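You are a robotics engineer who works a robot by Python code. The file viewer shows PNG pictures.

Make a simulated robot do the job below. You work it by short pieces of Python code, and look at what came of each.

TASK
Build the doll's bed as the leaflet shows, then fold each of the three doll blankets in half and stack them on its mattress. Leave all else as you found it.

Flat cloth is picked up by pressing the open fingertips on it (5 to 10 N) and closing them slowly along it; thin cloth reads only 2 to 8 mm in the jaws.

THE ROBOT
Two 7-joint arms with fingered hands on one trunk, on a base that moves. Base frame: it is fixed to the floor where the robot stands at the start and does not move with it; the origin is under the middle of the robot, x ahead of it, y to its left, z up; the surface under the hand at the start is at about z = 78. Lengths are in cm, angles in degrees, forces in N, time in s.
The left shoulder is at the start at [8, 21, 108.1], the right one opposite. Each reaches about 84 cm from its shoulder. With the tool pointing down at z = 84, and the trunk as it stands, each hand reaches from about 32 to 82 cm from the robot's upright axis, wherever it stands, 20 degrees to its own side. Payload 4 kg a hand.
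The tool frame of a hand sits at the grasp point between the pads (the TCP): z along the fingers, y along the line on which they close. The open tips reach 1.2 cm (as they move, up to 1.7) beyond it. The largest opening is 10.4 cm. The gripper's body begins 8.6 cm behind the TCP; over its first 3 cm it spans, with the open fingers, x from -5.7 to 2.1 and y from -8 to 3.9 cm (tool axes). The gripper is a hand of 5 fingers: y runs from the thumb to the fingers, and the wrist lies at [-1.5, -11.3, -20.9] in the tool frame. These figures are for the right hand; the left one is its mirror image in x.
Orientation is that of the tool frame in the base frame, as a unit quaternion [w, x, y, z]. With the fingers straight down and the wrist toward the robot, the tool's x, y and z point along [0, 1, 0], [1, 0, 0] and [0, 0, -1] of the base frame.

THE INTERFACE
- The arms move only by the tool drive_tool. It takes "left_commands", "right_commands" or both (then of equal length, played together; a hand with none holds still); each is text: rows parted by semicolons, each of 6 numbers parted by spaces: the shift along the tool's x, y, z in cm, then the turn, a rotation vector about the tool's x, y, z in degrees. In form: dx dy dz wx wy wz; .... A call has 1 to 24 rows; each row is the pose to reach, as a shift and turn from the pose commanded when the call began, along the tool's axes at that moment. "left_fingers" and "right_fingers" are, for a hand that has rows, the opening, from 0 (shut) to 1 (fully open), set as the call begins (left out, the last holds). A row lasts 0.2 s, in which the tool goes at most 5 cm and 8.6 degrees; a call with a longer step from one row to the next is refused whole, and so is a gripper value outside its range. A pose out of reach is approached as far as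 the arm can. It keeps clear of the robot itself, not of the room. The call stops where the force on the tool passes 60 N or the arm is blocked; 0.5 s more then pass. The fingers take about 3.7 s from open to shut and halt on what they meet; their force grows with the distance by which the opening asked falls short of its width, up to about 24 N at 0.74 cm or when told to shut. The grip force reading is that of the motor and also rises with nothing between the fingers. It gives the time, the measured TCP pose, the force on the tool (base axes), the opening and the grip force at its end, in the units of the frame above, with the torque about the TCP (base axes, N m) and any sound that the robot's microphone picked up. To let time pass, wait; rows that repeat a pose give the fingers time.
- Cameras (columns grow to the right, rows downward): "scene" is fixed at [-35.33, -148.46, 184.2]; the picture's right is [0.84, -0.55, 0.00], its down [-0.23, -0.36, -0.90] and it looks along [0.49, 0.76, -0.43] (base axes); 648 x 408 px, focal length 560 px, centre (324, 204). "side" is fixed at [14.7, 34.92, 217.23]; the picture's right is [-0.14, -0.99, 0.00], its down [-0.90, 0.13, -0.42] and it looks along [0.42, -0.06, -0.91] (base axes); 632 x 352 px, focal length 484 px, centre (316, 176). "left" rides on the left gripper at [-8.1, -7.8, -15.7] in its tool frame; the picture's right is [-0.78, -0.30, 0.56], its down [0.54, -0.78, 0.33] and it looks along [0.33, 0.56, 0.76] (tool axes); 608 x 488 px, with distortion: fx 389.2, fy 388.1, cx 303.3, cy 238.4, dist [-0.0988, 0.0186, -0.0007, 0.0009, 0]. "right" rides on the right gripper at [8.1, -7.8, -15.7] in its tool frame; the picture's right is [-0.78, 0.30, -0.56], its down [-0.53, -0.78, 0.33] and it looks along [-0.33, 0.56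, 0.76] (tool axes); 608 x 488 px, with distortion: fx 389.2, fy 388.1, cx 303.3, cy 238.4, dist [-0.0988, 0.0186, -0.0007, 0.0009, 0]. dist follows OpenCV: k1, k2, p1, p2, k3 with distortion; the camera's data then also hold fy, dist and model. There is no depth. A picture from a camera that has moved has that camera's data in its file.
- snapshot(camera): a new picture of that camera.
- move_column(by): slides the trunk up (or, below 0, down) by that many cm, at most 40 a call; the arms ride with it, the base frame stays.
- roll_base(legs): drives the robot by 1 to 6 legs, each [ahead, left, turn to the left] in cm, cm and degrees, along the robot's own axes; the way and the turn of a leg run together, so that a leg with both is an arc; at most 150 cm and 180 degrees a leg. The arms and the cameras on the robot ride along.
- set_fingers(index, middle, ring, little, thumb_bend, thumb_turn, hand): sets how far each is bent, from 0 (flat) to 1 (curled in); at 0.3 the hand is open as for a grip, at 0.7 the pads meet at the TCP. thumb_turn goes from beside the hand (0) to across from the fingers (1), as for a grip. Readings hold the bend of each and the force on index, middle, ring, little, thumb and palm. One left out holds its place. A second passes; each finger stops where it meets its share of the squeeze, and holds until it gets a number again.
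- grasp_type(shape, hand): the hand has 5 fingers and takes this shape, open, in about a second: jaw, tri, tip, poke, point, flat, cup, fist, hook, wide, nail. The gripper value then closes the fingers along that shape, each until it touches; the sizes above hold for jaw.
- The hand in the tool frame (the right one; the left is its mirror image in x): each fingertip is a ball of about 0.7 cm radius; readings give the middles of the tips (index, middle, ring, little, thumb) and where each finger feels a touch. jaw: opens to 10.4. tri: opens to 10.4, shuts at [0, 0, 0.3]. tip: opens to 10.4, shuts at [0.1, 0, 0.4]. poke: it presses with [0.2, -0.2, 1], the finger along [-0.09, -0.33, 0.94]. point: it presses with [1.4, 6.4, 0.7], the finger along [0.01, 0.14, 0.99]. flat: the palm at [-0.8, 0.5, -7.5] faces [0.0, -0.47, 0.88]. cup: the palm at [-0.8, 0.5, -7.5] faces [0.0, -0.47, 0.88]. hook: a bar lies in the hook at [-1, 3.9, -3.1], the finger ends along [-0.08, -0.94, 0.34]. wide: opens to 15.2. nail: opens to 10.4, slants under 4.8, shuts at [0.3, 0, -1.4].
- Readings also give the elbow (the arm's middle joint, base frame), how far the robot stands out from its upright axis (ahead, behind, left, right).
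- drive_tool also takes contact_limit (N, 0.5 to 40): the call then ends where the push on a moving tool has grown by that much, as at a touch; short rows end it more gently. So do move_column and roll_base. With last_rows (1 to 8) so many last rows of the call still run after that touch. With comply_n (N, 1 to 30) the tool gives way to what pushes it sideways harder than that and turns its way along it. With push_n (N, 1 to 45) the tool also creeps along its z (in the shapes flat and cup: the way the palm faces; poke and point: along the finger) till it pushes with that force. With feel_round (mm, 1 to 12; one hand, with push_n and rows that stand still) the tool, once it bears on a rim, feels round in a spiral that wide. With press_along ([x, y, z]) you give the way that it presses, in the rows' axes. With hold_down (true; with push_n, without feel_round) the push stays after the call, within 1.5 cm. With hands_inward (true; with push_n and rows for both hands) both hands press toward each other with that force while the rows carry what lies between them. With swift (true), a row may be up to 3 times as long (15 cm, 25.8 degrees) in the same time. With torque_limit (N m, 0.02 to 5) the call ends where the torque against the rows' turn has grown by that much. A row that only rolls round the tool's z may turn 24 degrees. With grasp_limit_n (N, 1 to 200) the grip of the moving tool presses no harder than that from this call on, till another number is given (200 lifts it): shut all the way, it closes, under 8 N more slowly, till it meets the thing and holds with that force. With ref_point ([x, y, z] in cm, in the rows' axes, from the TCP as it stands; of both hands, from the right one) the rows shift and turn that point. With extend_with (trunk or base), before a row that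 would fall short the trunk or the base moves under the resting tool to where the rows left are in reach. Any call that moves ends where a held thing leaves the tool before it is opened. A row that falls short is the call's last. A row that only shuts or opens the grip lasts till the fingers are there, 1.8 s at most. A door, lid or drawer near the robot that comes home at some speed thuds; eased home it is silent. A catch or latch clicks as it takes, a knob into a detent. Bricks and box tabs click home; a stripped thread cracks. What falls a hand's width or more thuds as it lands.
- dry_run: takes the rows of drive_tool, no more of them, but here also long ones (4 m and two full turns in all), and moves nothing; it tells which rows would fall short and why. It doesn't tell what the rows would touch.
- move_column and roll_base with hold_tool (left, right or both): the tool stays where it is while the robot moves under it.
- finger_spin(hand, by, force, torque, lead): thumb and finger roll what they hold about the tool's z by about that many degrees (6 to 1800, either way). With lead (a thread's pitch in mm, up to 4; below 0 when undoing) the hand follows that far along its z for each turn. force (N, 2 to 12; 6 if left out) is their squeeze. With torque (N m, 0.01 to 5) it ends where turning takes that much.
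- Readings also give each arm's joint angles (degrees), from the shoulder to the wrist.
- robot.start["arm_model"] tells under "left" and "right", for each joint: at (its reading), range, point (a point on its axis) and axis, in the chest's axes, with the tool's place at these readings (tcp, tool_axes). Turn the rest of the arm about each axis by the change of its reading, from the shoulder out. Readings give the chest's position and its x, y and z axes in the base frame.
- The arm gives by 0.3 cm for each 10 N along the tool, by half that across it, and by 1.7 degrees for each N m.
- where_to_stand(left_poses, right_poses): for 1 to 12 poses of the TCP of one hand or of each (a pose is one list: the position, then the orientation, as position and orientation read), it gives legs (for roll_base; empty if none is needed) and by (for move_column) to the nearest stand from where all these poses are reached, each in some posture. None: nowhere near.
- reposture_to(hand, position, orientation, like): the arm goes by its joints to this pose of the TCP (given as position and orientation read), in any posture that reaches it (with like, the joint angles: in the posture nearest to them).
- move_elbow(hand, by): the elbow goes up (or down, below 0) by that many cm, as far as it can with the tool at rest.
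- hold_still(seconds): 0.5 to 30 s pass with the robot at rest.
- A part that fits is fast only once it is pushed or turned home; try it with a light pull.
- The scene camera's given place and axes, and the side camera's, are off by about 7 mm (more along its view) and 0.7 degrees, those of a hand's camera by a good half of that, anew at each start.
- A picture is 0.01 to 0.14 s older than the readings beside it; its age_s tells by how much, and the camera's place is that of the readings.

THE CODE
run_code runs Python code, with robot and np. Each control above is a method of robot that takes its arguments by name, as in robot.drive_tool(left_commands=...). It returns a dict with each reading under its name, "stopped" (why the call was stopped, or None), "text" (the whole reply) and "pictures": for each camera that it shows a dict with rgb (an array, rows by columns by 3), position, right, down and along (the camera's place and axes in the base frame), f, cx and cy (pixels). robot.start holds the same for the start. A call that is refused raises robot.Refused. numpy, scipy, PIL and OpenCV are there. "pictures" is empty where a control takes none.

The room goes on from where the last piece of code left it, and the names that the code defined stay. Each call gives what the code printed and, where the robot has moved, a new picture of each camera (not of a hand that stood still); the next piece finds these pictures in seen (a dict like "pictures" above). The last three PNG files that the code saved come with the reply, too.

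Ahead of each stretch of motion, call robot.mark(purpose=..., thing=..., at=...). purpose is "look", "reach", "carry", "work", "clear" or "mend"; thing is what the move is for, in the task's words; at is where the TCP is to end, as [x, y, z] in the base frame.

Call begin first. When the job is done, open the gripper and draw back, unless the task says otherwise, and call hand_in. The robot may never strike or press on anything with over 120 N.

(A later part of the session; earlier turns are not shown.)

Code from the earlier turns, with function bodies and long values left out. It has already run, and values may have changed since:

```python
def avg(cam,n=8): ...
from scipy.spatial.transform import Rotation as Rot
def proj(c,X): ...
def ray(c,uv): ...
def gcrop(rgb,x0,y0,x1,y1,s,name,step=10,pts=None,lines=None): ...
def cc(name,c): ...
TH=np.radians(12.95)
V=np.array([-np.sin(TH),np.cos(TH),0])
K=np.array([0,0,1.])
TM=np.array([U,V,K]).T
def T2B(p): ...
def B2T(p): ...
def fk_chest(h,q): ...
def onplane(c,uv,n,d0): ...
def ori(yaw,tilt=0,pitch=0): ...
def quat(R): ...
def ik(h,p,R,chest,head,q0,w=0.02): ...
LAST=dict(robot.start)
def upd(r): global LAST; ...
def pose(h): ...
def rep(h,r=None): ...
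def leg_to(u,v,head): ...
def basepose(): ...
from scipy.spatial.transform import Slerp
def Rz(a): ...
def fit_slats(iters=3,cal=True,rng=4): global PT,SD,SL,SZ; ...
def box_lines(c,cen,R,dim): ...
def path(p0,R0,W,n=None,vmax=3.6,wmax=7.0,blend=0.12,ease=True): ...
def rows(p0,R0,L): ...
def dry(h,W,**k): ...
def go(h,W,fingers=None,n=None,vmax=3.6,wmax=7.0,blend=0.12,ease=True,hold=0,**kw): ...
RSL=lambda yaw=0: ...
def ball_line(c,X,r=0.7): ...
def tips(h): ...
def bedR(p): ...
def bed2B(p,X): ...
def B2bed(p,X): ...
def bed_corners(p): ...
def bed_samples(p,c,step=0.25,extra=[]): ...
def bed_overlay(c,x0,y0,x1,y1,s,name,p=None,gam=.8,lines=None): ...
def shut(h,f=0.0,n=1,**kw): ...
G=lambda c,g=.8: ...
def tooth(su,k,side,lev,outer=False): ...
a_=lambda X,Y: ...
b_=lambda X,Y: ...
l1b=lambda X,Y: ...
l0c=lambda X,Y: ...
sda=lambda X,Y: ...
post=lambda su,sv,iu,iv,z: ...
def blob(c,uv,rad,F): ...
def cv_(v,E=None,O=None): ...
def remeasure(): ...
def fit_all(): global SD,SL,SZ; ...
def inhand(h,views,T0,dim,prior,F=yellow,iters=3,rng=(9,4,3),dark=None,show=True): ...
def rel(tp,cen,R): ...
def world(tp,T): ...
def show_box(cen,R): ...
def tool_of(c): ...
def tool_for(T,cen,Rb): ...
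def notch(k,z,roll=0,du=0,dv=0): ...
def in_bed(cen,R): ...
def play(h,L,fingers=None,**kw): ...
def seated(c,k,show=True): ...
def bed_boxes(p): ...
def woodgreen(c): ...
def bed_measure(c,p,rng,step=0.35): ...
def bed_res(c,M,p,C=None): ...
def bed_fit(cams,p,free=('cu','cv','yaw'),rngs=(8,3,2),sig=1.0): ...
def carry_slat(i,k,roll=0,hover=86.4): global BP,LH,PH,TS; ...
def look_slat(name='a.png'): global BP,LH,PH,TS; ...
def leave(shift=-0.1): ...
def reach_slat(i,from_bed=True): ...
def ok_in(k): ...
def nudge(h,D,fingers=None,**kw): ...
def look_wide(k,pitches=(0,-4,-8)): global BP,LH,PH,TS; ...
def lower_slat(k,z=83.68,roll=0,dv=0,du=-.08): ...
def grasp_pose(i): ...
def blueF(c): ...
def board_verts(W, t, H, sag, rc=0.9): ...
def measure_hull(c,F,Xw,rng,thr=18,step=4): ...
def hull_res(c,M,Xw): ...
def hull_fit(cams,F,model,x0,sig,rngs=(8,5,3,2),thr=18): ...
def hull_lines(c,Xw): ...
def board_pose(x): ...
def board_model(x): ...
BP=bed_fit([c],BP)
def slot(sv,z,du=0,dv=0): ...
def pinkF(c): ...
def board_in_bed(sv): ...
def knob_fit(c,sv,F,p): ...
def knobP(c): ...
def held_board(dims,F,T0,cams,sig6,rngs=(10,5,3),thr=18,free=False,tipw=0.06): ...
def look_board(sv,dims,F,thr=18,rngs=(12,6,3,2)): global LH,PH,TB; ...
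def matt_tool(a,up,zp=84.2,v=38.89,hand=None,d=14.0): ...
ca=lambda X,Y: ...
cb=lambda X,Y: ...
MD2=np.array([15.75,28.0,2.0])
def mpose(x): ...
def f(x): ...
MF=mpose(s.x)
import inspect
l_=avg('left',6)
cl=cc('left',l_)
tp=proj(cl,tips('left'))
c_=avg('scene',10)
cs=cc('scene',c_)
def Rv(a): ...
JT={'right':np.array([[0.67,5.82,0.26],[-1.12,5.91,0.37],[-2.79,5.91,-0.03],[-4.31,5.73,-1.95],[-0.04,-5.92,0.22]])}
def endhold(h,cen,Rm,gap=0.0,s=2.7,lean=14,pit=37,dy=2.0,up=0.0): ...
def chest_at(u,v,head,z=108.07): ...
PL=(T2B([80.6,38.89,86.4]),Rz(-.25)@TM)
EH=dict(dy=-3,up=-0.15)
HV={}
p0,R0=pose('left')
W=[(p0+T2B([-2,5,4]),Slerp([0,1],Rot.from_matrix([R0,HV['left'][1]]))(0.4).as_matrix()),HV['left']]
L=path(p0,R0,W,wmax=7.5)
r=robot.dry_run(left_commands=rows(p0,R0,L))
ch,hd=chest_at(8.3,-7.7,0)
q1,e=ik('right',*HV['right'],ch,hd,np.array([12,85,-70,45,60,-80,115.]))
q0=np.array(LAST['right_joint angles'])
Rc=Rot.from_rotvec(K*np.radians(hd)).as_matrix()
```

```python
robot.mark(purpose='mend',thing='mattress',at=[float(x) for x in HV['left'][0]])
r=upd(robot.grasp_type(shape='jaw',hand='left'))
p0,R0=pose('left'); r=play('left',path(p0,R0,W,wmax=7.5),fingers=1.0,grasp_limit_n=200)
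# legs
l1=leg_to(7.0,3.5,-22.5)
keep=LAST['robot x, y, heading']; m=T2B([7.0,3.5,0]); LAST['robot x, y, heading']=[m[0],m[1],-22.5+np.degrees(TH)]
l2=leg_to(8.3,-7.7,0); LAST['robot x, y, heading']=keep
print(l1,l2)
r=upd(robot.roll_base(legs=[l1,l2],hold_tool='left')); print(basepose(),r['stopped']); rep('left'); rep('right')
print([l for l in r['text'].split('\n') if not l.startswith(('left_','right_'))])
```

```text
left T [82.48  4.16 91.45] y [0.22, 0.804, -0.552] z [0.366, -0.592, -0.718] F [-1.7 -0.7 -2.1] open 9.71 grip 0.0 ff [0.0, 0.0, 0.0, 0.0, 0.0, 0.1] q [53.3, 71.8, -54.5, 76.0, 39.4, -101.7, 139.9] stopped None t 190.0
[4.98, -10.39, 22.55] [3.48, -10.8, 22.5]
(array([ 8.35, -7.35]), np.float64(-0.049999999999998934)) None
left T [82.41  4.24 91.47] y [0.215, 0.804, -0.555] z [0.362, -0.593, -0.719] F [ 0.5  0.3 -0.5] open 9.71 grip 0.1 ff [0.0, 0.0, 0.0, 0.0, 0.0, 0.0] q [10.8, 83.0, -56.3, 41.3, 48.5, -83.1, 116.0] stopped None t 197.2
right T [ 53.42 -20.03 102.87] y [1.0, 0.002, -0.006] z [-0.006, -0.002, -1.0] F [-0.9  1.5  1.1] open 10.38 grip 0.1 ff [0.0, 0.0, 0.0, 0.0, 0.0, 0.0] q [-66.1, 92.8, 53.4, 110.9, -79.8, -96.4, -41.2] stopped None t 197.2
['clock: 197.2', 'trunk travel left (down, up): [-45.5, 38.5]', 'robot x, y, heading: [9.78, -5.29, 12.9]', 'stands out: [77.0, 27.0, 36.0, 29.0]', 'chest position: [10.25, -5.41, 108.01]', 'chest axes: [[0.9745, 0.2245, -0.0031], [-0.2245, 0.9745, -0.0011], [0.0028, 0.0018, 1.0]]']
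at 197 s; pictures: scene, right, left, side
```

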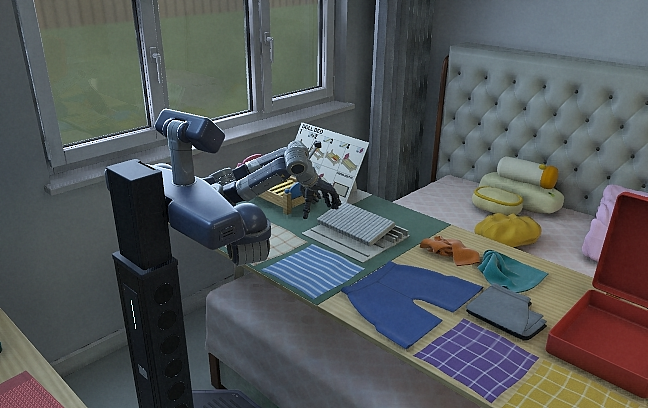

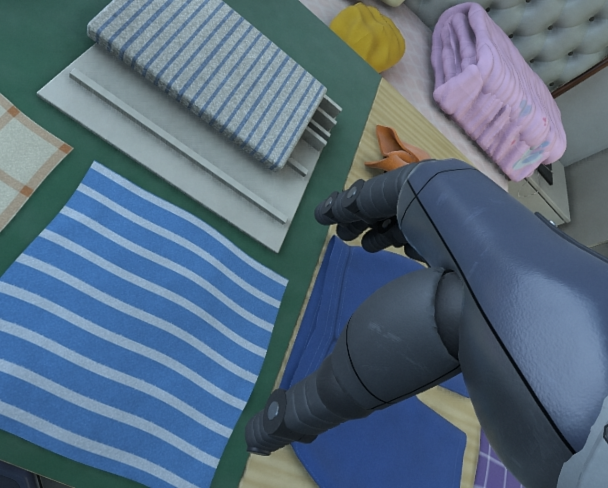

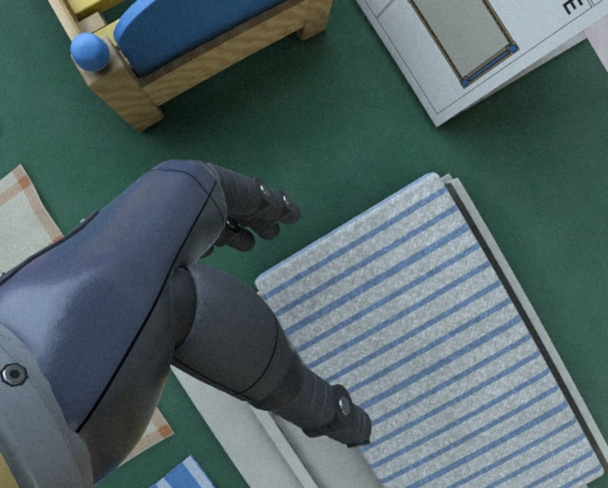

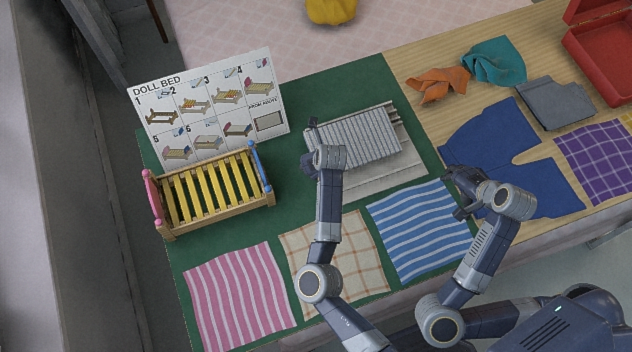

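```python
cl=cc('left',avg('left',4)); cr=cc('right',avg('right',4))
gcrop(cl['rgb'],230,140,608,488,3,'a.png',20,lines=box_lines(cl,*MF,MD2))
gcrop(cr['rgb'],60,0,360,200,4,'b.png',20,lines=box_lines(cr,*MF,MD2))
p0,R0=pose('right'); L=path(p0,R0,[HV['right']],wmax=7.5); print(len(L))
r=robot.dry_run(right_commands=rows(p0,R0,L)); print(r['text'][:700])
print(LAST['left_fingertips'],LAST['right_fingertips'])
```

```text
15
every row is in reach
right fingertips at the last pose, as now bent (base frame): [[87.3, -4.7, 91.5], [85.8, -4.9, 90.6], [84.2, -5.5, 90.2], [82.3, -6.8, 91.0], [82.2, 3.8, 97.7]]
[[-0.6, 5.89, 0.28], [1.13, 5.93, 0.39], [2.79, 5.98, -0.06], [4.3, 5.69, -1.92], [0.0, -5.86, 0.15]] [[0.67, 5.82, 0.26], [-1.12, 5.91, 0.37], [-2.79, 5.91, -0.03], [-4.31, 5.73, -1.95], [-0.04, -5.92, 0.22]]
at 201 s; pictures: scene, side, a.png, b.png
```

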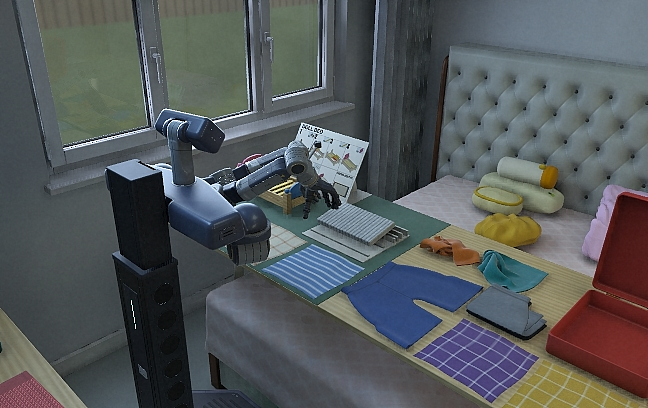

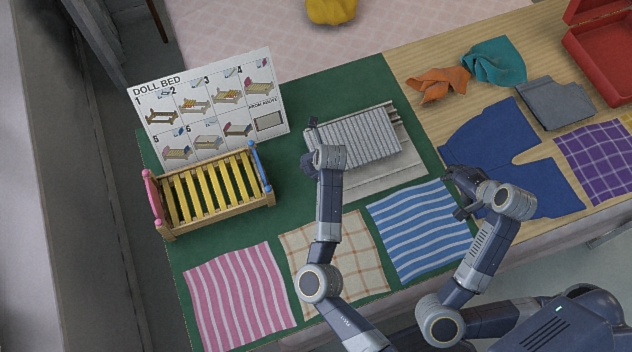

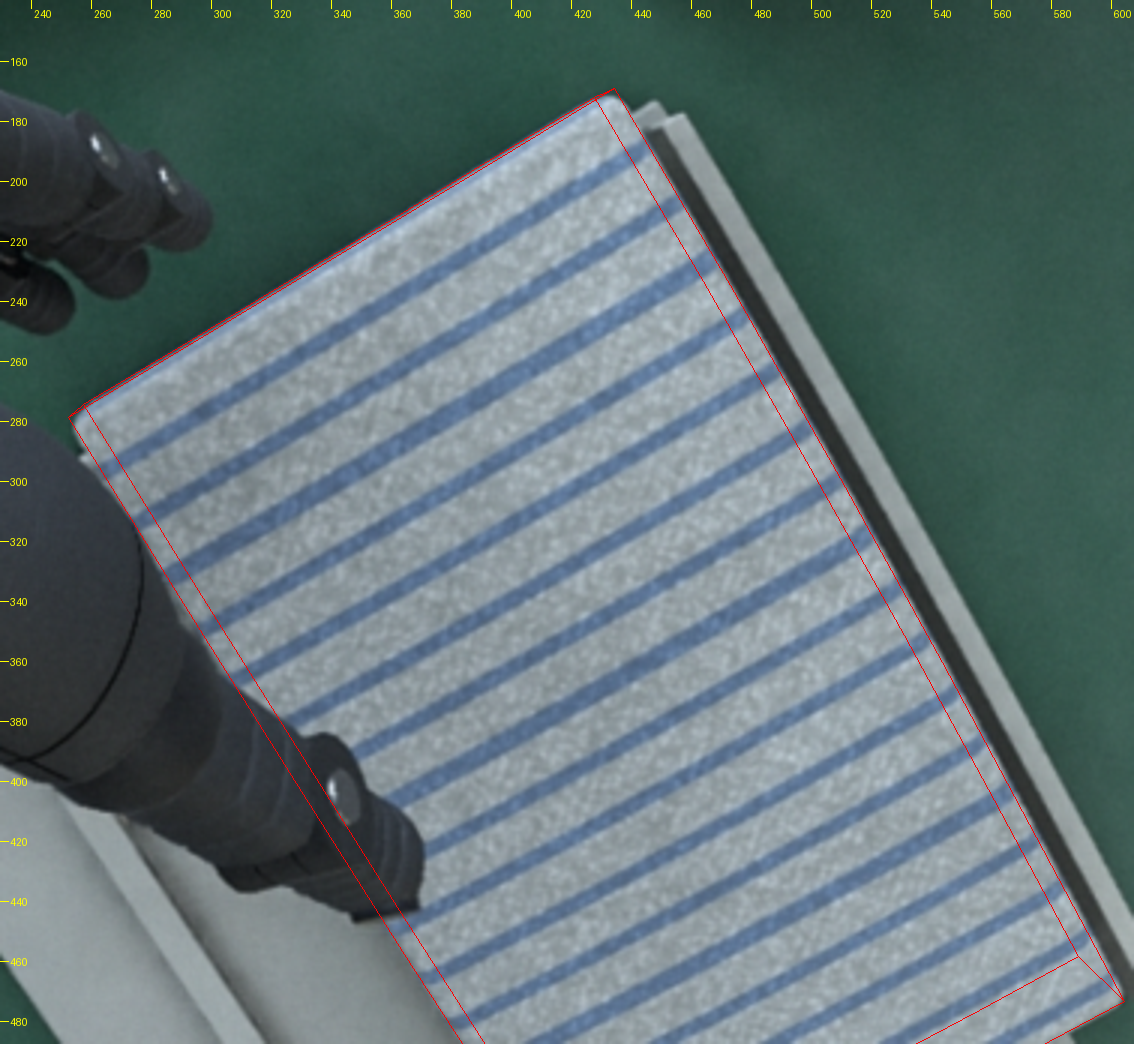

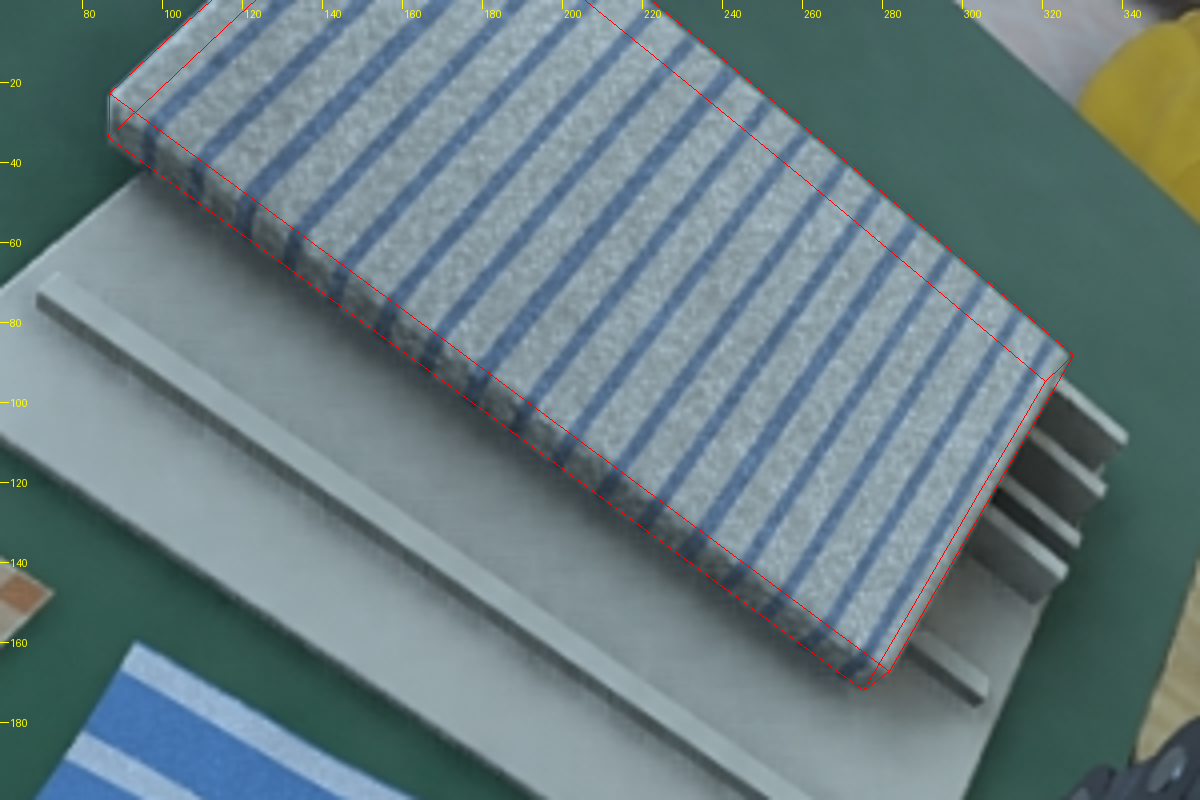

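```python
p0,R0=pose('right'); pH,RH=HV['right']
pm=pH+T2B([-4,-2,6]); Rm_=Slerp([0,1],Rot.from_matrix([R0,RH]))(0.75).as_matrix()
ch=np.array(LAST['chest position']); hd=LAST['robot x, y, heading'][2]; ch0,_=chest_at(8.35,-7.35,0); print(ch,ch0)
qa,e=ik('right',pm,Rm_,ch,hd,np.array([-35,90,60,55,-65,-85,50.])); qb,e2=ik('right',pH,RH,ch,hd,np.array([12,85,-60,41,52,-82,117.])); print(qa,e,qb,e2)
Rc=Rot.from_rotvec(K*np.radians(hd)).as_matrix()
for t in np.linspace(0,1,7):
    a,b,J=fk_chest('right',qa+(qb-qa)*t); print(round(t,2),'tcp',B2T(ch+Rc@a),'elbow',B2T(ch+Rc@J[3][0]),'wrist',B2T(ch+Rc@J[5][0]))
robot.mark(purpose='mend',thing='mattress',at=[float(x) for x in pH])
r=go('right',[(pm,Rm_)],wmax=7.5)
r=upd(robot.reposture_to(hand='right',position=[float(x) for x in pH],orientation=[float(x) for x in quat(RH)],like=[float(x) for x in qb])); rep('right'); print(B2T(r['right_elbow']),B2T(r['left_elbow']))
```

```text
[ 10.25  -5.41 108.01] [ 10.17  -5.2  108.07]
[-28.15  92.62  60.59  51.13 -66.22 -87.07  51.91] 0.00024135978026337953 [ 10.54  87.27 -59.57  39.97  52.69 -84.52 117.19] 8.797273182234448e-05
0.0 tcp [ 78.24 -21.47 100.51] elbow [ 42.19 -13.07 108.47] wrist [ 66.99 -24.14 121.37]
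0.17 tcp [ 81.8  -21.94 108.66] elbow [ 43.97 -16.46 107.46] wrist [ 65.96 -24.56 126.3 ]
0.33 tcp [ 83.43 -20.21 113.72] elbow [ 45.33 -20.2  106.64] wrist [ 65.3  -23.31 128.9 ]
0.5 tcp [ 84.09 -17.53 114.41] elbow [ 46.19 -24.17 106.04] wrist [ 65.54 -21.42 128.88]
0.67 tcp [ 84.27 -15.67 110.65] elbow [ 46.51 -28.21 105.68] wrist [ 66.8  -20.01 126.3 ]
0.83 tcp [ 83.83 -16.1  103.48] elbow [ 46.31 -32.19 105.55] wrist [ 68.74 -20.11 121.52]
1.0 tcp [ 82.24 -19.47  94.51] elbow [ 45.63 -35.95 105.61] wrist [ 70.71 -22.4  115.18]
right T [ 78.29 -21.56 100.53] y [0.506, -0.78, -0.369] z [0.204, 0.524, -0.827] F [0.7 0.7 0.5] open 10.38 grip 0.0 ff [0.0, 0.0, 0.0, 0.1, 0.1, 0.0] q [-30.5, 97.6, 70.6, 52.1, -76.6, -82.6, 49.6] stopped None t 203.7
    ["right joints allow a turn about the tool's z of: [40.0, -140.0]"]
right T [ 82.25 -19.51  94.55] y [0.204, -0.812, -0.547] z [0.38, 0.581, -0.72] F [ 0.7 -0.3 -0.6] open 10.38 grip 0.2 ff [0.0, 0.0, 0.0, 0.1, 0.0, 0.0] q [10.6, 86.0, -55.6, 41.8, 48.7, -86.2, 117.2] stopped None t 208.4
[ 45.43 -35.79 104.8 ] [ 45.26  20.58 103.2 ]
at 208 s; pictures: scene, right, side
```

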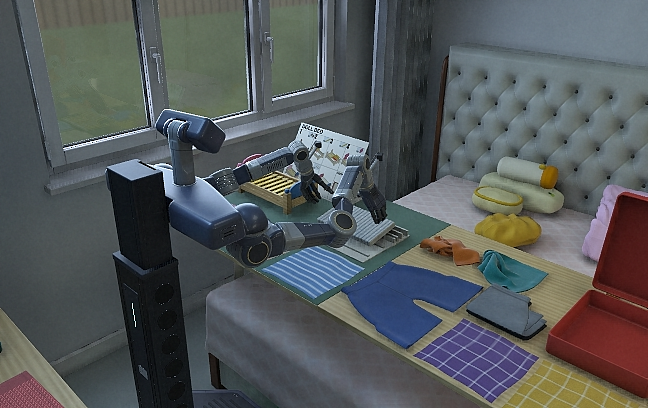

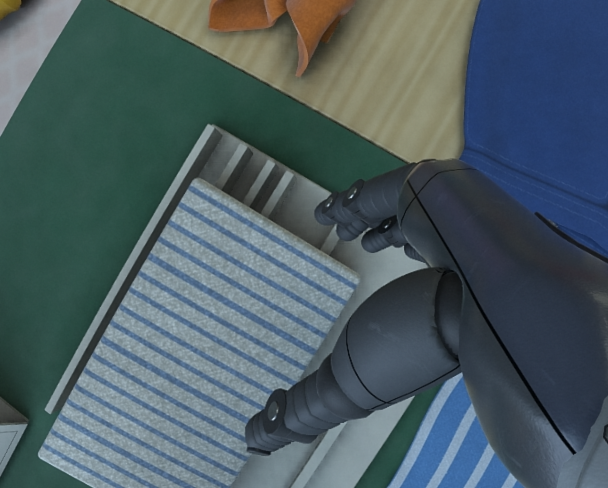

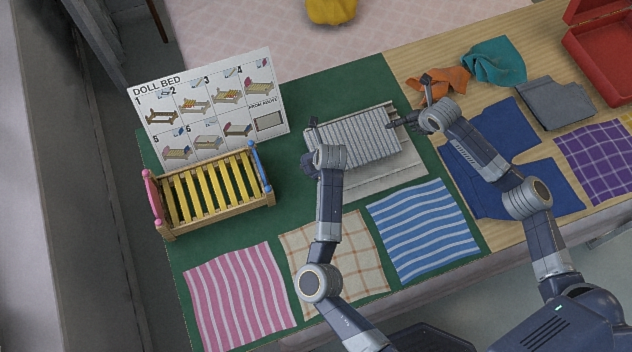

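```python
def extra(r):
    ex=[l for l in r['text'].split('\n') if not l.startswith(('left_','right_','clock','trunk travel','robot x','stands out','chest','left joints','right joints'))]
    if ex: print('   ',ex)
def play2(LL,LR,fl=None,fr=None,**kw):
    a={'left_commands':rows(*pose('left'),LL),'right_commands':rows(*pose('right'),LR)}
    if fl is not None: a['left_fingers']=float(fl)
    if fr is not None: a['right_fingers']=float(fr)
    r=upd(robot.drive_tool(**a,**kw)); rep('left'); rep('right'); extra(r); return r
def paths2(WL,WR,n=None,**k):
    if n is None: n=max(len(path(*pose('left'),WL,**k)),len(path(*pose('right'),WR,**k)))
    return path(*pose('left'),WL,n=n,**k),path(*pose('right'),WR,n=n,**k)
def dry2(LL,LR):
    r=robot.dry_run(left_commands=rows(*pose('left'),LL),right_commands=rows(*pose('right'),LR)); print(r['text'][:600]); return r
EH=dict(dy=-3,up=0.0)
Wd={}
for h in ('left','right'):
    pa,R=endhold(h,*MF,gap=1.0,**EH); pb,R=endhold(h,*MF,gap=0.4,**EH); Wd[h]=[(pa+K*2.5,R),(pb,R)]
LL,LR=paths2(Wd['left'],Wd['right'],n=8); dry2(LL,LR)
robot.mark(purpose='mend',thing='mattress',at=[float(x) for x in Wd['right'][-1][0]])
r=play2(LL,LR)
for h in ('left','right'): print(h,((tips(h)-MF[0])@MF[1]).round(2).tolist())
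```

```text
every row is in reach
left fingertips at the last pose, as now bent (base frame): [[80.5, 26.3, 81.3], [79.1, 25.9, 80.5], [77.5, 25.8, 80.0], [75.2, 26.1, 80.9], [79.5, 16.4, 87.6]]
right fingertips at the last pose, as now bent (base frame): [[87.0, -3.3, 81.4], [85.5, -3.6, 80.6], [83.9, -4.1, 80.2], [82.1, -5.4, 81.0], [82.0, 5.2, 87.7]]
left T [82.43  3.05 84.58] y [0.225, 0.8, -0.556] z [0.363, -0.598, -0.714] F [-0.3 -1.2 -1. ] open 9.71 grip 0.0 ff [0.0, 0.0, 0.1, 0.1, 0.1, 0.0] q [10.3, 75.4, -57.3, 42.0, 45.0, -76.3, 117.3] stopped None t 213.0
right T [ 82.14 -18.18  84.66] y [0.207, -0.808, -0.551] z [0.371, 0.586, -0.72] F [0.5 1.4 1.9] open 10.38 grip 0.1 ff [0.0, 0.0, 0.0, 0.0, 0.0, 0.0] q [10.2, 75.7, -58.6, 42.8, 45.1, -77.2, 119.5] stopped None t 213.0
left [[-3.53, 15.3, 0.53], [-5.17, 15.19, -0.01], [-6.88, 15.41, -0.09], [-8.79, 16.2, 1.15], [-5.39, 5.89, 7.34]]
right [[-3.56, -15.08, 0.59], [-5.26, -15.01, 0.02], [-6.97, -15.16, -0.07], [-8.88, -16.08, 1.16], [-5.49, -5.64, 7.32]]
at 213 s; pictures: scene, right, left, side
```

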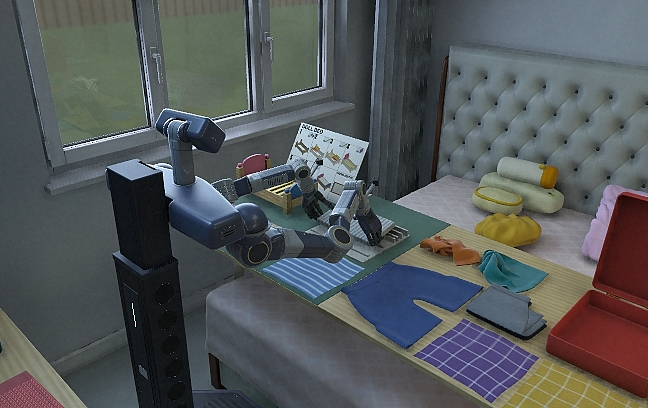

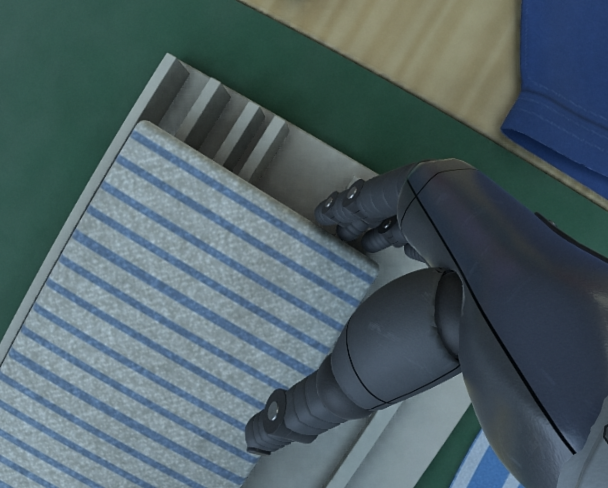

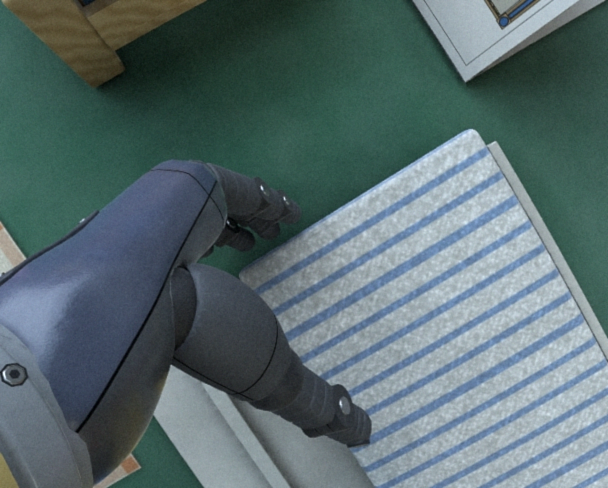

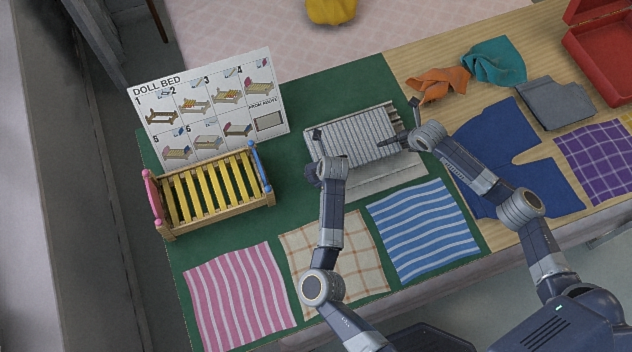

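```python
def sq(S,push=10,**kw):
    """S: list of (shift in base axes, world rotation matrix) of the middle between the TCPs"""
    (pl,Rl),(pr,Rr)=pose('left'),pose('right'); m=(pl+pr)/2
    def rw(R0): return '; '.join(' '.join('%.3f'%a for a in np.r_[R0.T@d,R0.T@np.degrees(Rot.from_matrix(Q).as_rotvec())]) for d,Q in S)
    r=upd(robot.drive_tool(left_commands=rw(Rl),right_commands=rw(Rr),ref_point=[float(x) for x in Rr.T@(m-pr)],push_n=push,hands_inward=True,**kw))
    rep('left'); rep('right'); extra(r); return r
I3=np.eye(3)
r=sq([(np.zeros(3),I3)]*6)
for h in ('left','right'): print(h,((tips(h)-MF[0])@MF[1]).round(2).tolist(),LAST[h+'_fingertips'][:3])
```

```text
left T [82.46  2.24 84.48] y [0.218, 0.811, -0.543] z [0.366, -0.584, -0.725] F [-0.5  8.4  1.1] open 9.92 grip 0.0 ff [2.6, 5.2, 1.7, 0.1, 0.0, 0.0] q [8.7, 75.7, -57.5, 41.0, 43.9, -76.6, 118.5] stopped None t 216.8
right T [ 82.19 -17.45  84.59] y [0.197, -0.82, -0.537] z [0.375, 0.569, -0.731] F [-1.  -9.9  1.4] open 9.95 grip 0.1 ff [3.7, 4.7, 1.5, 0.0, 0.0, 0.0] q [8.5, 76.2, -58.8, 41.5, 44.0, -77.6, 120.8] stopped None t 216.8
left [[-3.54, 14.74, 0.55], [-5.14, 14.69, -0.13], [-6.92, 14.67, -0.18], [-8.8, 15.43, 1.14], [-5.35, 5.03, 7.15]] [[-0.61, 6.0, 0.13], [1.1, 6.19, 0.33], [2.84, 6.01, -0.02]]
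right [[-3.61, -14.51, 0.56], [-5.19, -14.45, -0.13], [-6.82, -14.56, -0.14], [-8.9, -15.38, 1.2], [-5.41, -4.84, 7.16]] [[0.62, 5.9, 0.23], [-1.08, 6.09, 0.46], [-2.66, 6.03, 0.04]]
at 217 s; pictures: scene, right, left, side
```

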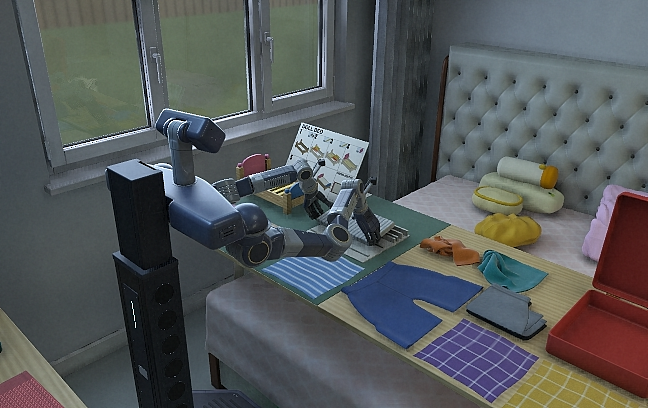

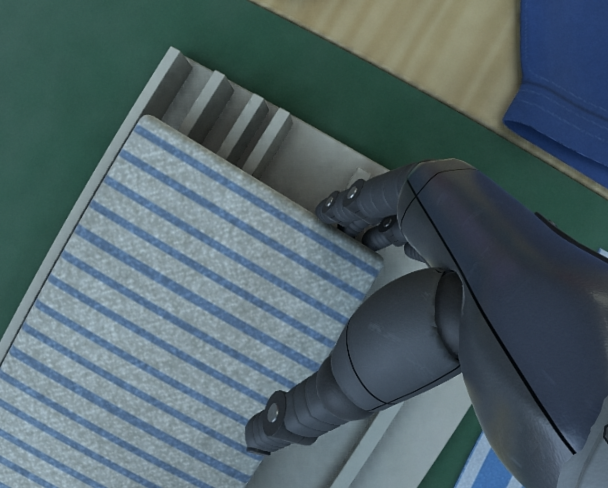

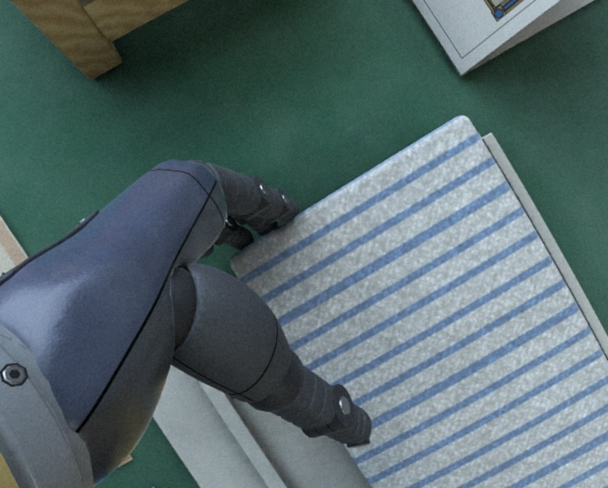

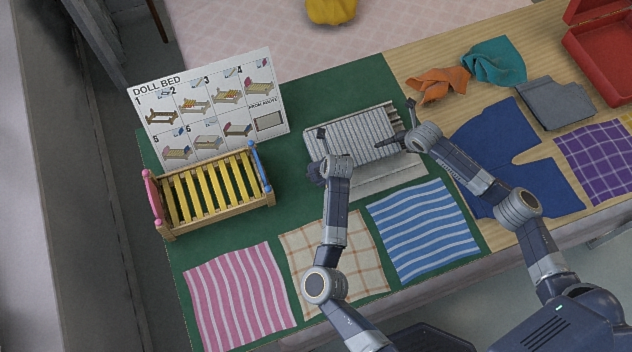

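```python
pl,Rl=pose('left'); MFq=(MF[0]+MF[1]@np.array([0,0.09,0]),MF[1])
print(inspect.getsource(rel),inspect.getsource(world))
robot.mark(purpose='carry',thing='mattress',at=[float(x) for x in T2B([74.5,29,89.5])])
RELM=(Rl.T@(MFq[0]-pl),Rl.T@MFq[1])
r=sq([(K*z,I3) for z in (0.3,0.9,1.7,2.5,3.1,3.4)],push=11)
def matt_now():
    pl,Rl=pose('left'); return pl+Rl@RELM[0],Rl@RELM[1]
M=matt_now(); show_box(*M)
cl=cc('left',avg('left',3)); cr=cc('right',avg('right',3))
gcrop(cl['rgb'],200,90,608,488,2.5,'a.png',20,lines=box_lines(cl,*M,MD2))
gcrop(cr['rgb'],0,90,408,488,2.5,'b.png',20,lines=box_lines(cr,*M,MD2))
```

```text
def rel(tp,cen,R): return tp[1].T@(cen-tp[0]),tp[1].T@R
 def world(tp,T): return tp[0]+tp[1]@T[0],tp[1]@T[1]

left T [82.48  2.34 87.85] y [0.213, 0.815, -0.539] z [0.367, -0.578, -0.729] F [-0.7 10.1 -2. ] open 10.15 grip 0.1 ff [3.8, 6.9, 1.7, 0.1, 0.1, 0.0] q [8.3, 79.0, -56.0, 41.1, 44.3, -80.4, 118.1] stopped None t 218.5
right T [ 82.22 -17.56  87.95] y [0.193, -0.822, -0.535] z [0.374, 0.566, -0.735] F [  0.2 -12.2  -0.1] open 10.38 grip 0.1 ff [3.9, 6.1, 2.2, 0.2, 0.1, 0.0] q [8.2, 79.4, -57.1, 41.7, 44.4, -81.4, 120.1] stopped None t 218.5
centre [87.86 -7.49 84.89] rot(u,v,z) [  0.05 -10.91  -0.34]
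at 218 s; pictures: scene, right, left, side, a.png, b.png
```

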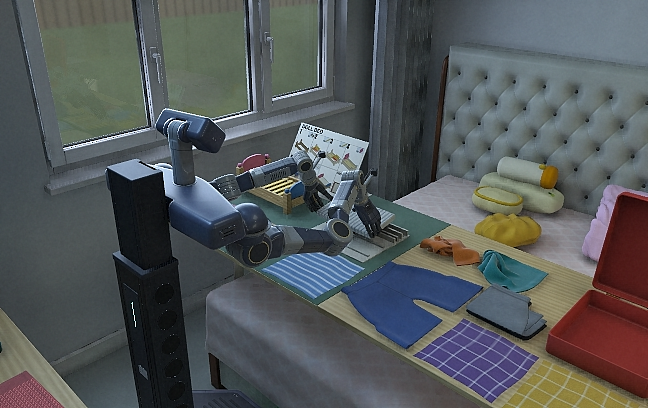

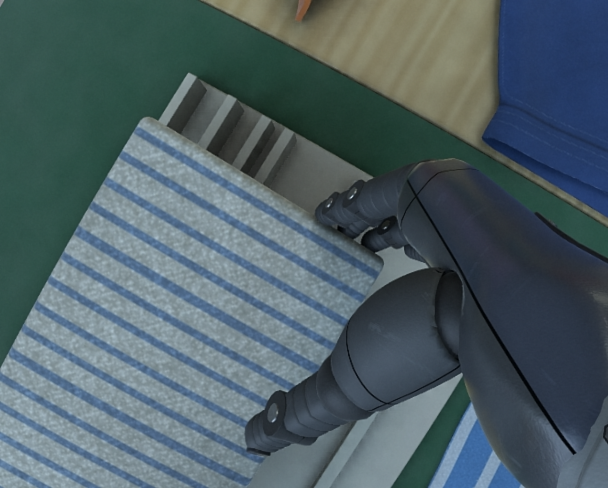

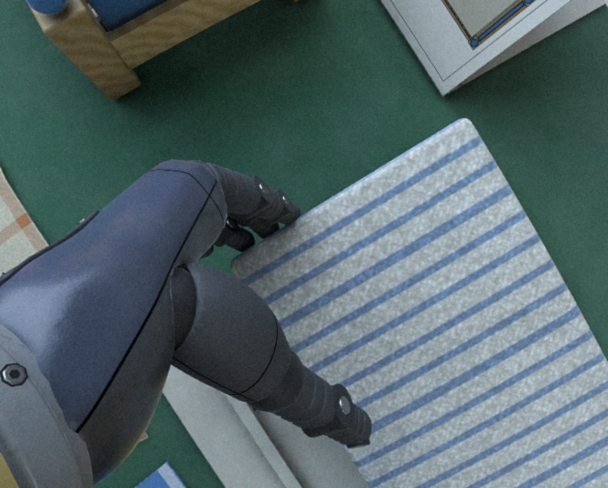

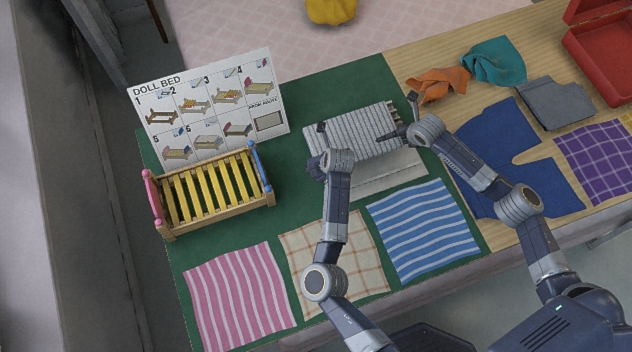

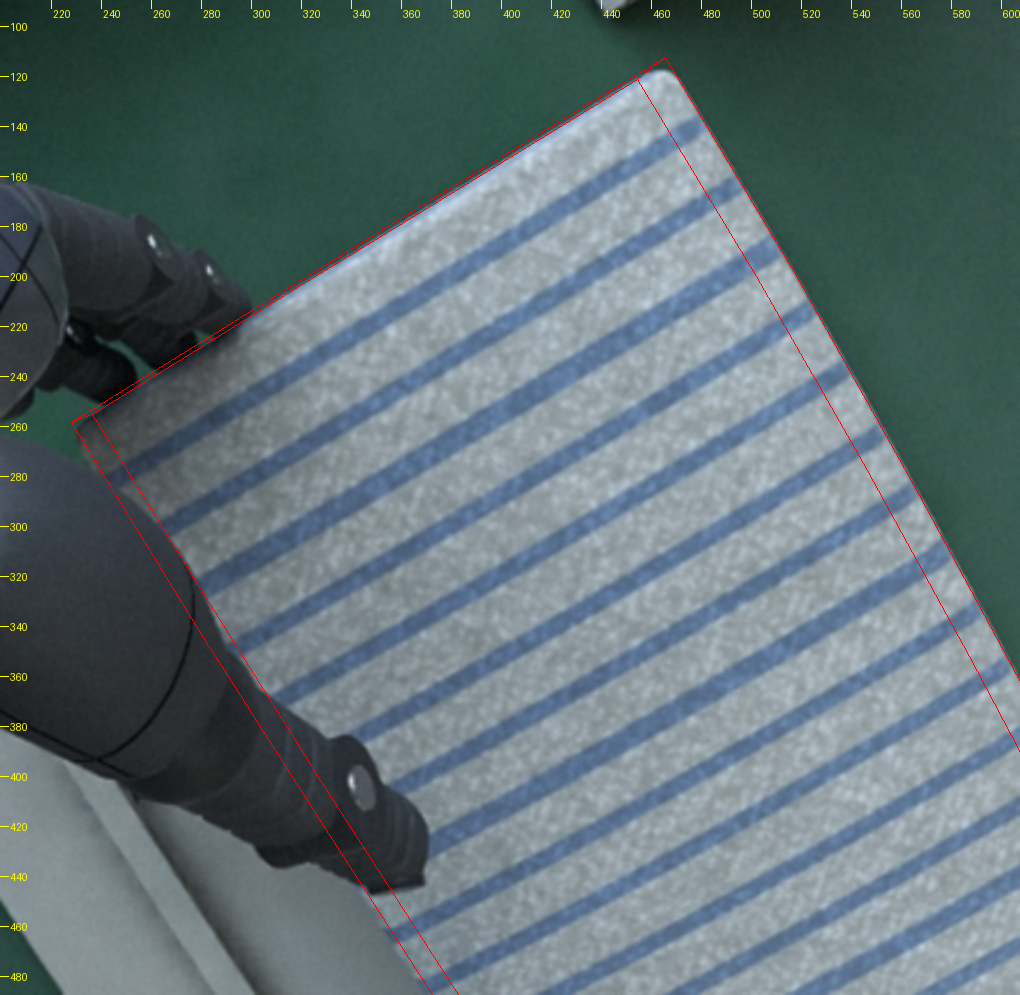

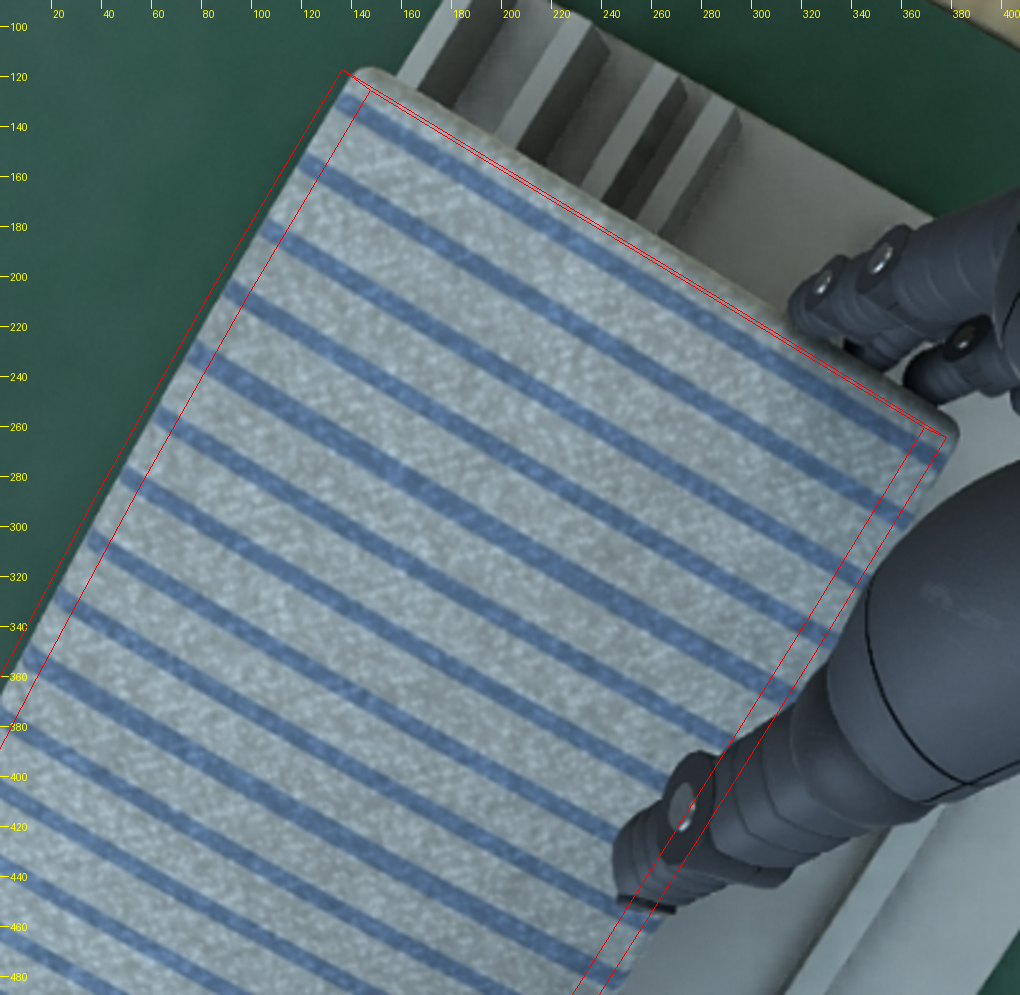

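```python
def tipmid():
    return (tips('left')[:3].mean(0)+tips('right')[:3].mean(0))/2
M=matt_now(); loc=M[1].T@(tipmid()-M[0]); print('tip middle in mattress',loc)
M=(M[0]+M[1][:,1]*loc[1],M[1]); RELM=rel(pose('left'),*M)
def sq_to(Wm,n=None,push=11,vmax=2.6,wmax=3.0,**kw):
    M=matt_now(); m=(pose('left')[0]+pose('right')[0])/2; ml=M[1].T@(m-M[0])
    L=path(M[0],M[1],Wm,n=n,vmax=vmax,wmax=wmax)
    return sq([(c+R@ml-m,R@M[1].T) for c,R in L],push=push,**kw)
r=sq_to([(T2B([85.5,-7.6,89.5]),Rz(-.25)@Rv(-8)@TM),(T2B([80.0,-7.4,93.3]),Rz(-.25)@Rv(-3)@TM)])
show_box(*matt_now())
if r['stopped'] is None and min(sum(r['left_finger forces'][:3]),sum(r['right_finger forces'][:3]))>7:
    r=upd(robot.roll_base(legs=[leg_to(8.3,32.5,0)])); print(basepose(),r['stopped']); rep('left'); rep('right'); extra(r)
    show_box(*matt_now())
```

```text
tip middle in mattress [-5.27 -0.2   0.21]
left T [75.05  2.78 97.01] y [0.139, 0.814, -0.564] z [0.268, -0.579, -0.77] F [ 0.3 10.9 -1.1] open 10.09 grip 0.1 ff [7.2, 4.6, 0.0, 0.0, 0.0, 0.0] q [12.4, 85.1, -50.3, 54.9, 49.2, -104.0, 121.9] stopped None t 220.4
right T [ 74.74 -17.34  97.1 ] y [0.118, -0.82, -0.56] z [0.267, 0.569, -0.778] F [ -0.5 -10.3   0.6] open 10.41 grip 0.0 ff [2.8, 7.9, 1.1, 0.0, 0.1, 0.0] q [11.3, 85.9, -51.2, 54.4, 49.7, -104.8, 123.8] stopped None t 220.4
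centre [80.01 -7.25 93.38] rot(u,v,z) [-0.08 -3.32 -0.25]
(array([ 8.5 , 32.24]), np.float64(0.05000000000000071)) None
left T [74.98 42.81 97.03] y [0.139, 0.814, -0.564] z [0.268, -0.579, -0.77] F [-1.9  8.1 -1.7] open 10.12 grip 0.1 ff [7.6, 3.6, 0.2, 0.2, 0.0, 0.1] q [12.4, 85.1, -50.2, 54.9, 49.3, -104.0, 121.9] stopped None t 235.5
right T [74.74 22.75 97.12] y [0.12, -0.819, -0.561] z [0.266, 0.571, -0.777] F [  2.1 -10.9   0.7] open 10.38 grip 0.0 ff [1.5, 8.7, 1.0, 0.0, 0.1, 0.0] q [11.2, 86.0, -51.1, 54.1, 49.8, -104.8, 123.6] stopped None t 235.5
centre [79.93 32.77 93.4 ] rot(u,v,z) [-0.08 -3.32 -0.25]
at 236 s; pictures: scene, right, left, side
```

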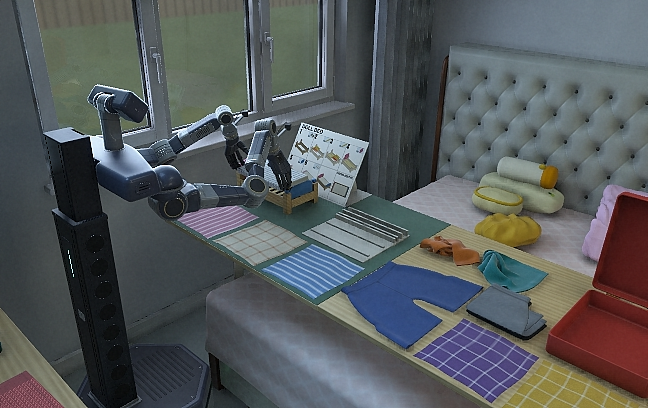

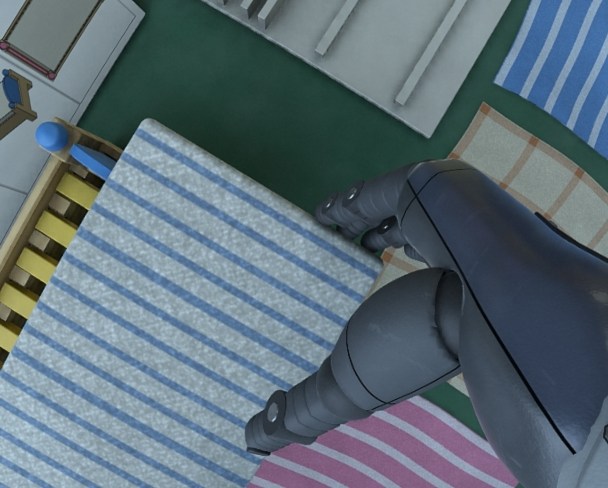

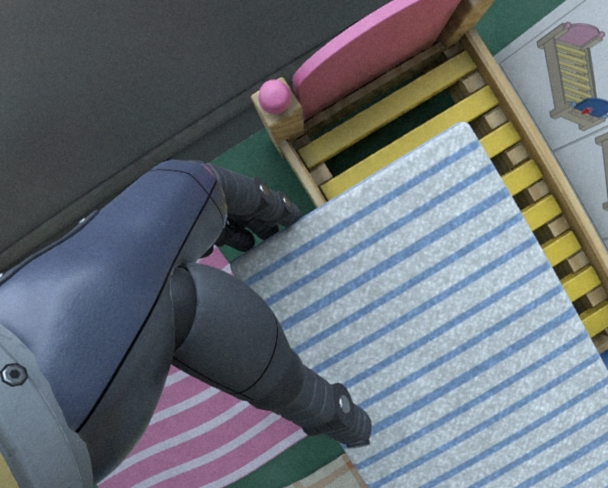

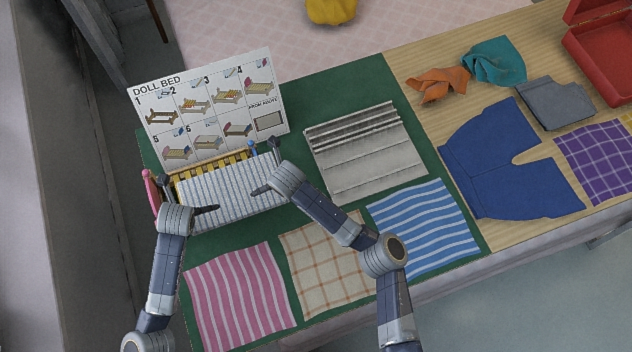

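```python
print(BP)
M=matt_now()
cl=cc('left',avg('left',4)); cr=cc('right',avg('right',4)); cs=cc('side',avg('side',8))
def post_lines(c):
    L=[]
    for su in(-1,1):
        for sv in(-1,1):
            top=90.1 if sv>0 else 87.1
            cen=T2B([87.55,38.89,0])+Rz(-.25)@T2B([su*8.11,sv*15.73,(top+78)/2])
            L+=box_lines(c,cen,Rz(-.25)@TM,[2.5,2.5,top-78])
    return L
gcrop(cl['rgb'],200,0,608,400,2.5,'a.png',20,lines=box_lines(cl,*M,MD2)+post_lines(cl))
gcrop(cr['rgb'],0,90,408,488,2.5,'b.png',20,lines=box_lines(cr,*M,MD2)+post_lines(cr))
gcrop(cs['rgb'],130,120,310,260,6,'c.png',20,lines=box_lines(cs,*M,MD2)+post_lines(cs))
```

```text
{'cu': 87.55, 'cv': 38.89, 'yaw': -0.25, 'a': np.float64(8.112045164552097), 'b': np.float64(15.731224216241452), 'P': np.float64(2.5746041105138735), 'zb': np.float64(87.45477630735901), 'zp': np.float64(90.30710701438711), 'z0': np.float64(78.0227795823167), 'ro': np.float64(9.161355520413291), 'ri': np.float64(8.432804757883627), 'zr': np.float64(85.26339134776623), 'zlo': np.float64(80.28857380591619), 'li': np.float64(6.818690380164827), 'zl': np.float64(82.98166964599646), 'zt': np.float64(83.77955795123151), 'pitch': np.float64(3.541842834047297), 'nw': np.float64(1.9479168795371997), 'ew': 0.4, 'zc': np.float64(84.11108380290086), 'ci': np.float64(1.4020701081603069), 'cs': 0.5, 'ch': np.float64(0.19382399714122253), 'zkb': np.float64(88.37483550401062), 'zkp': np.float64(91.28539652774047), 'zlb': np.float64(80.5128959921189), 'zcb': np.float64(80.55173252716986), 'co': np.float64(1.3199494646652818)}
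at 236 s; pictures: a.png, b.png, c.png
```

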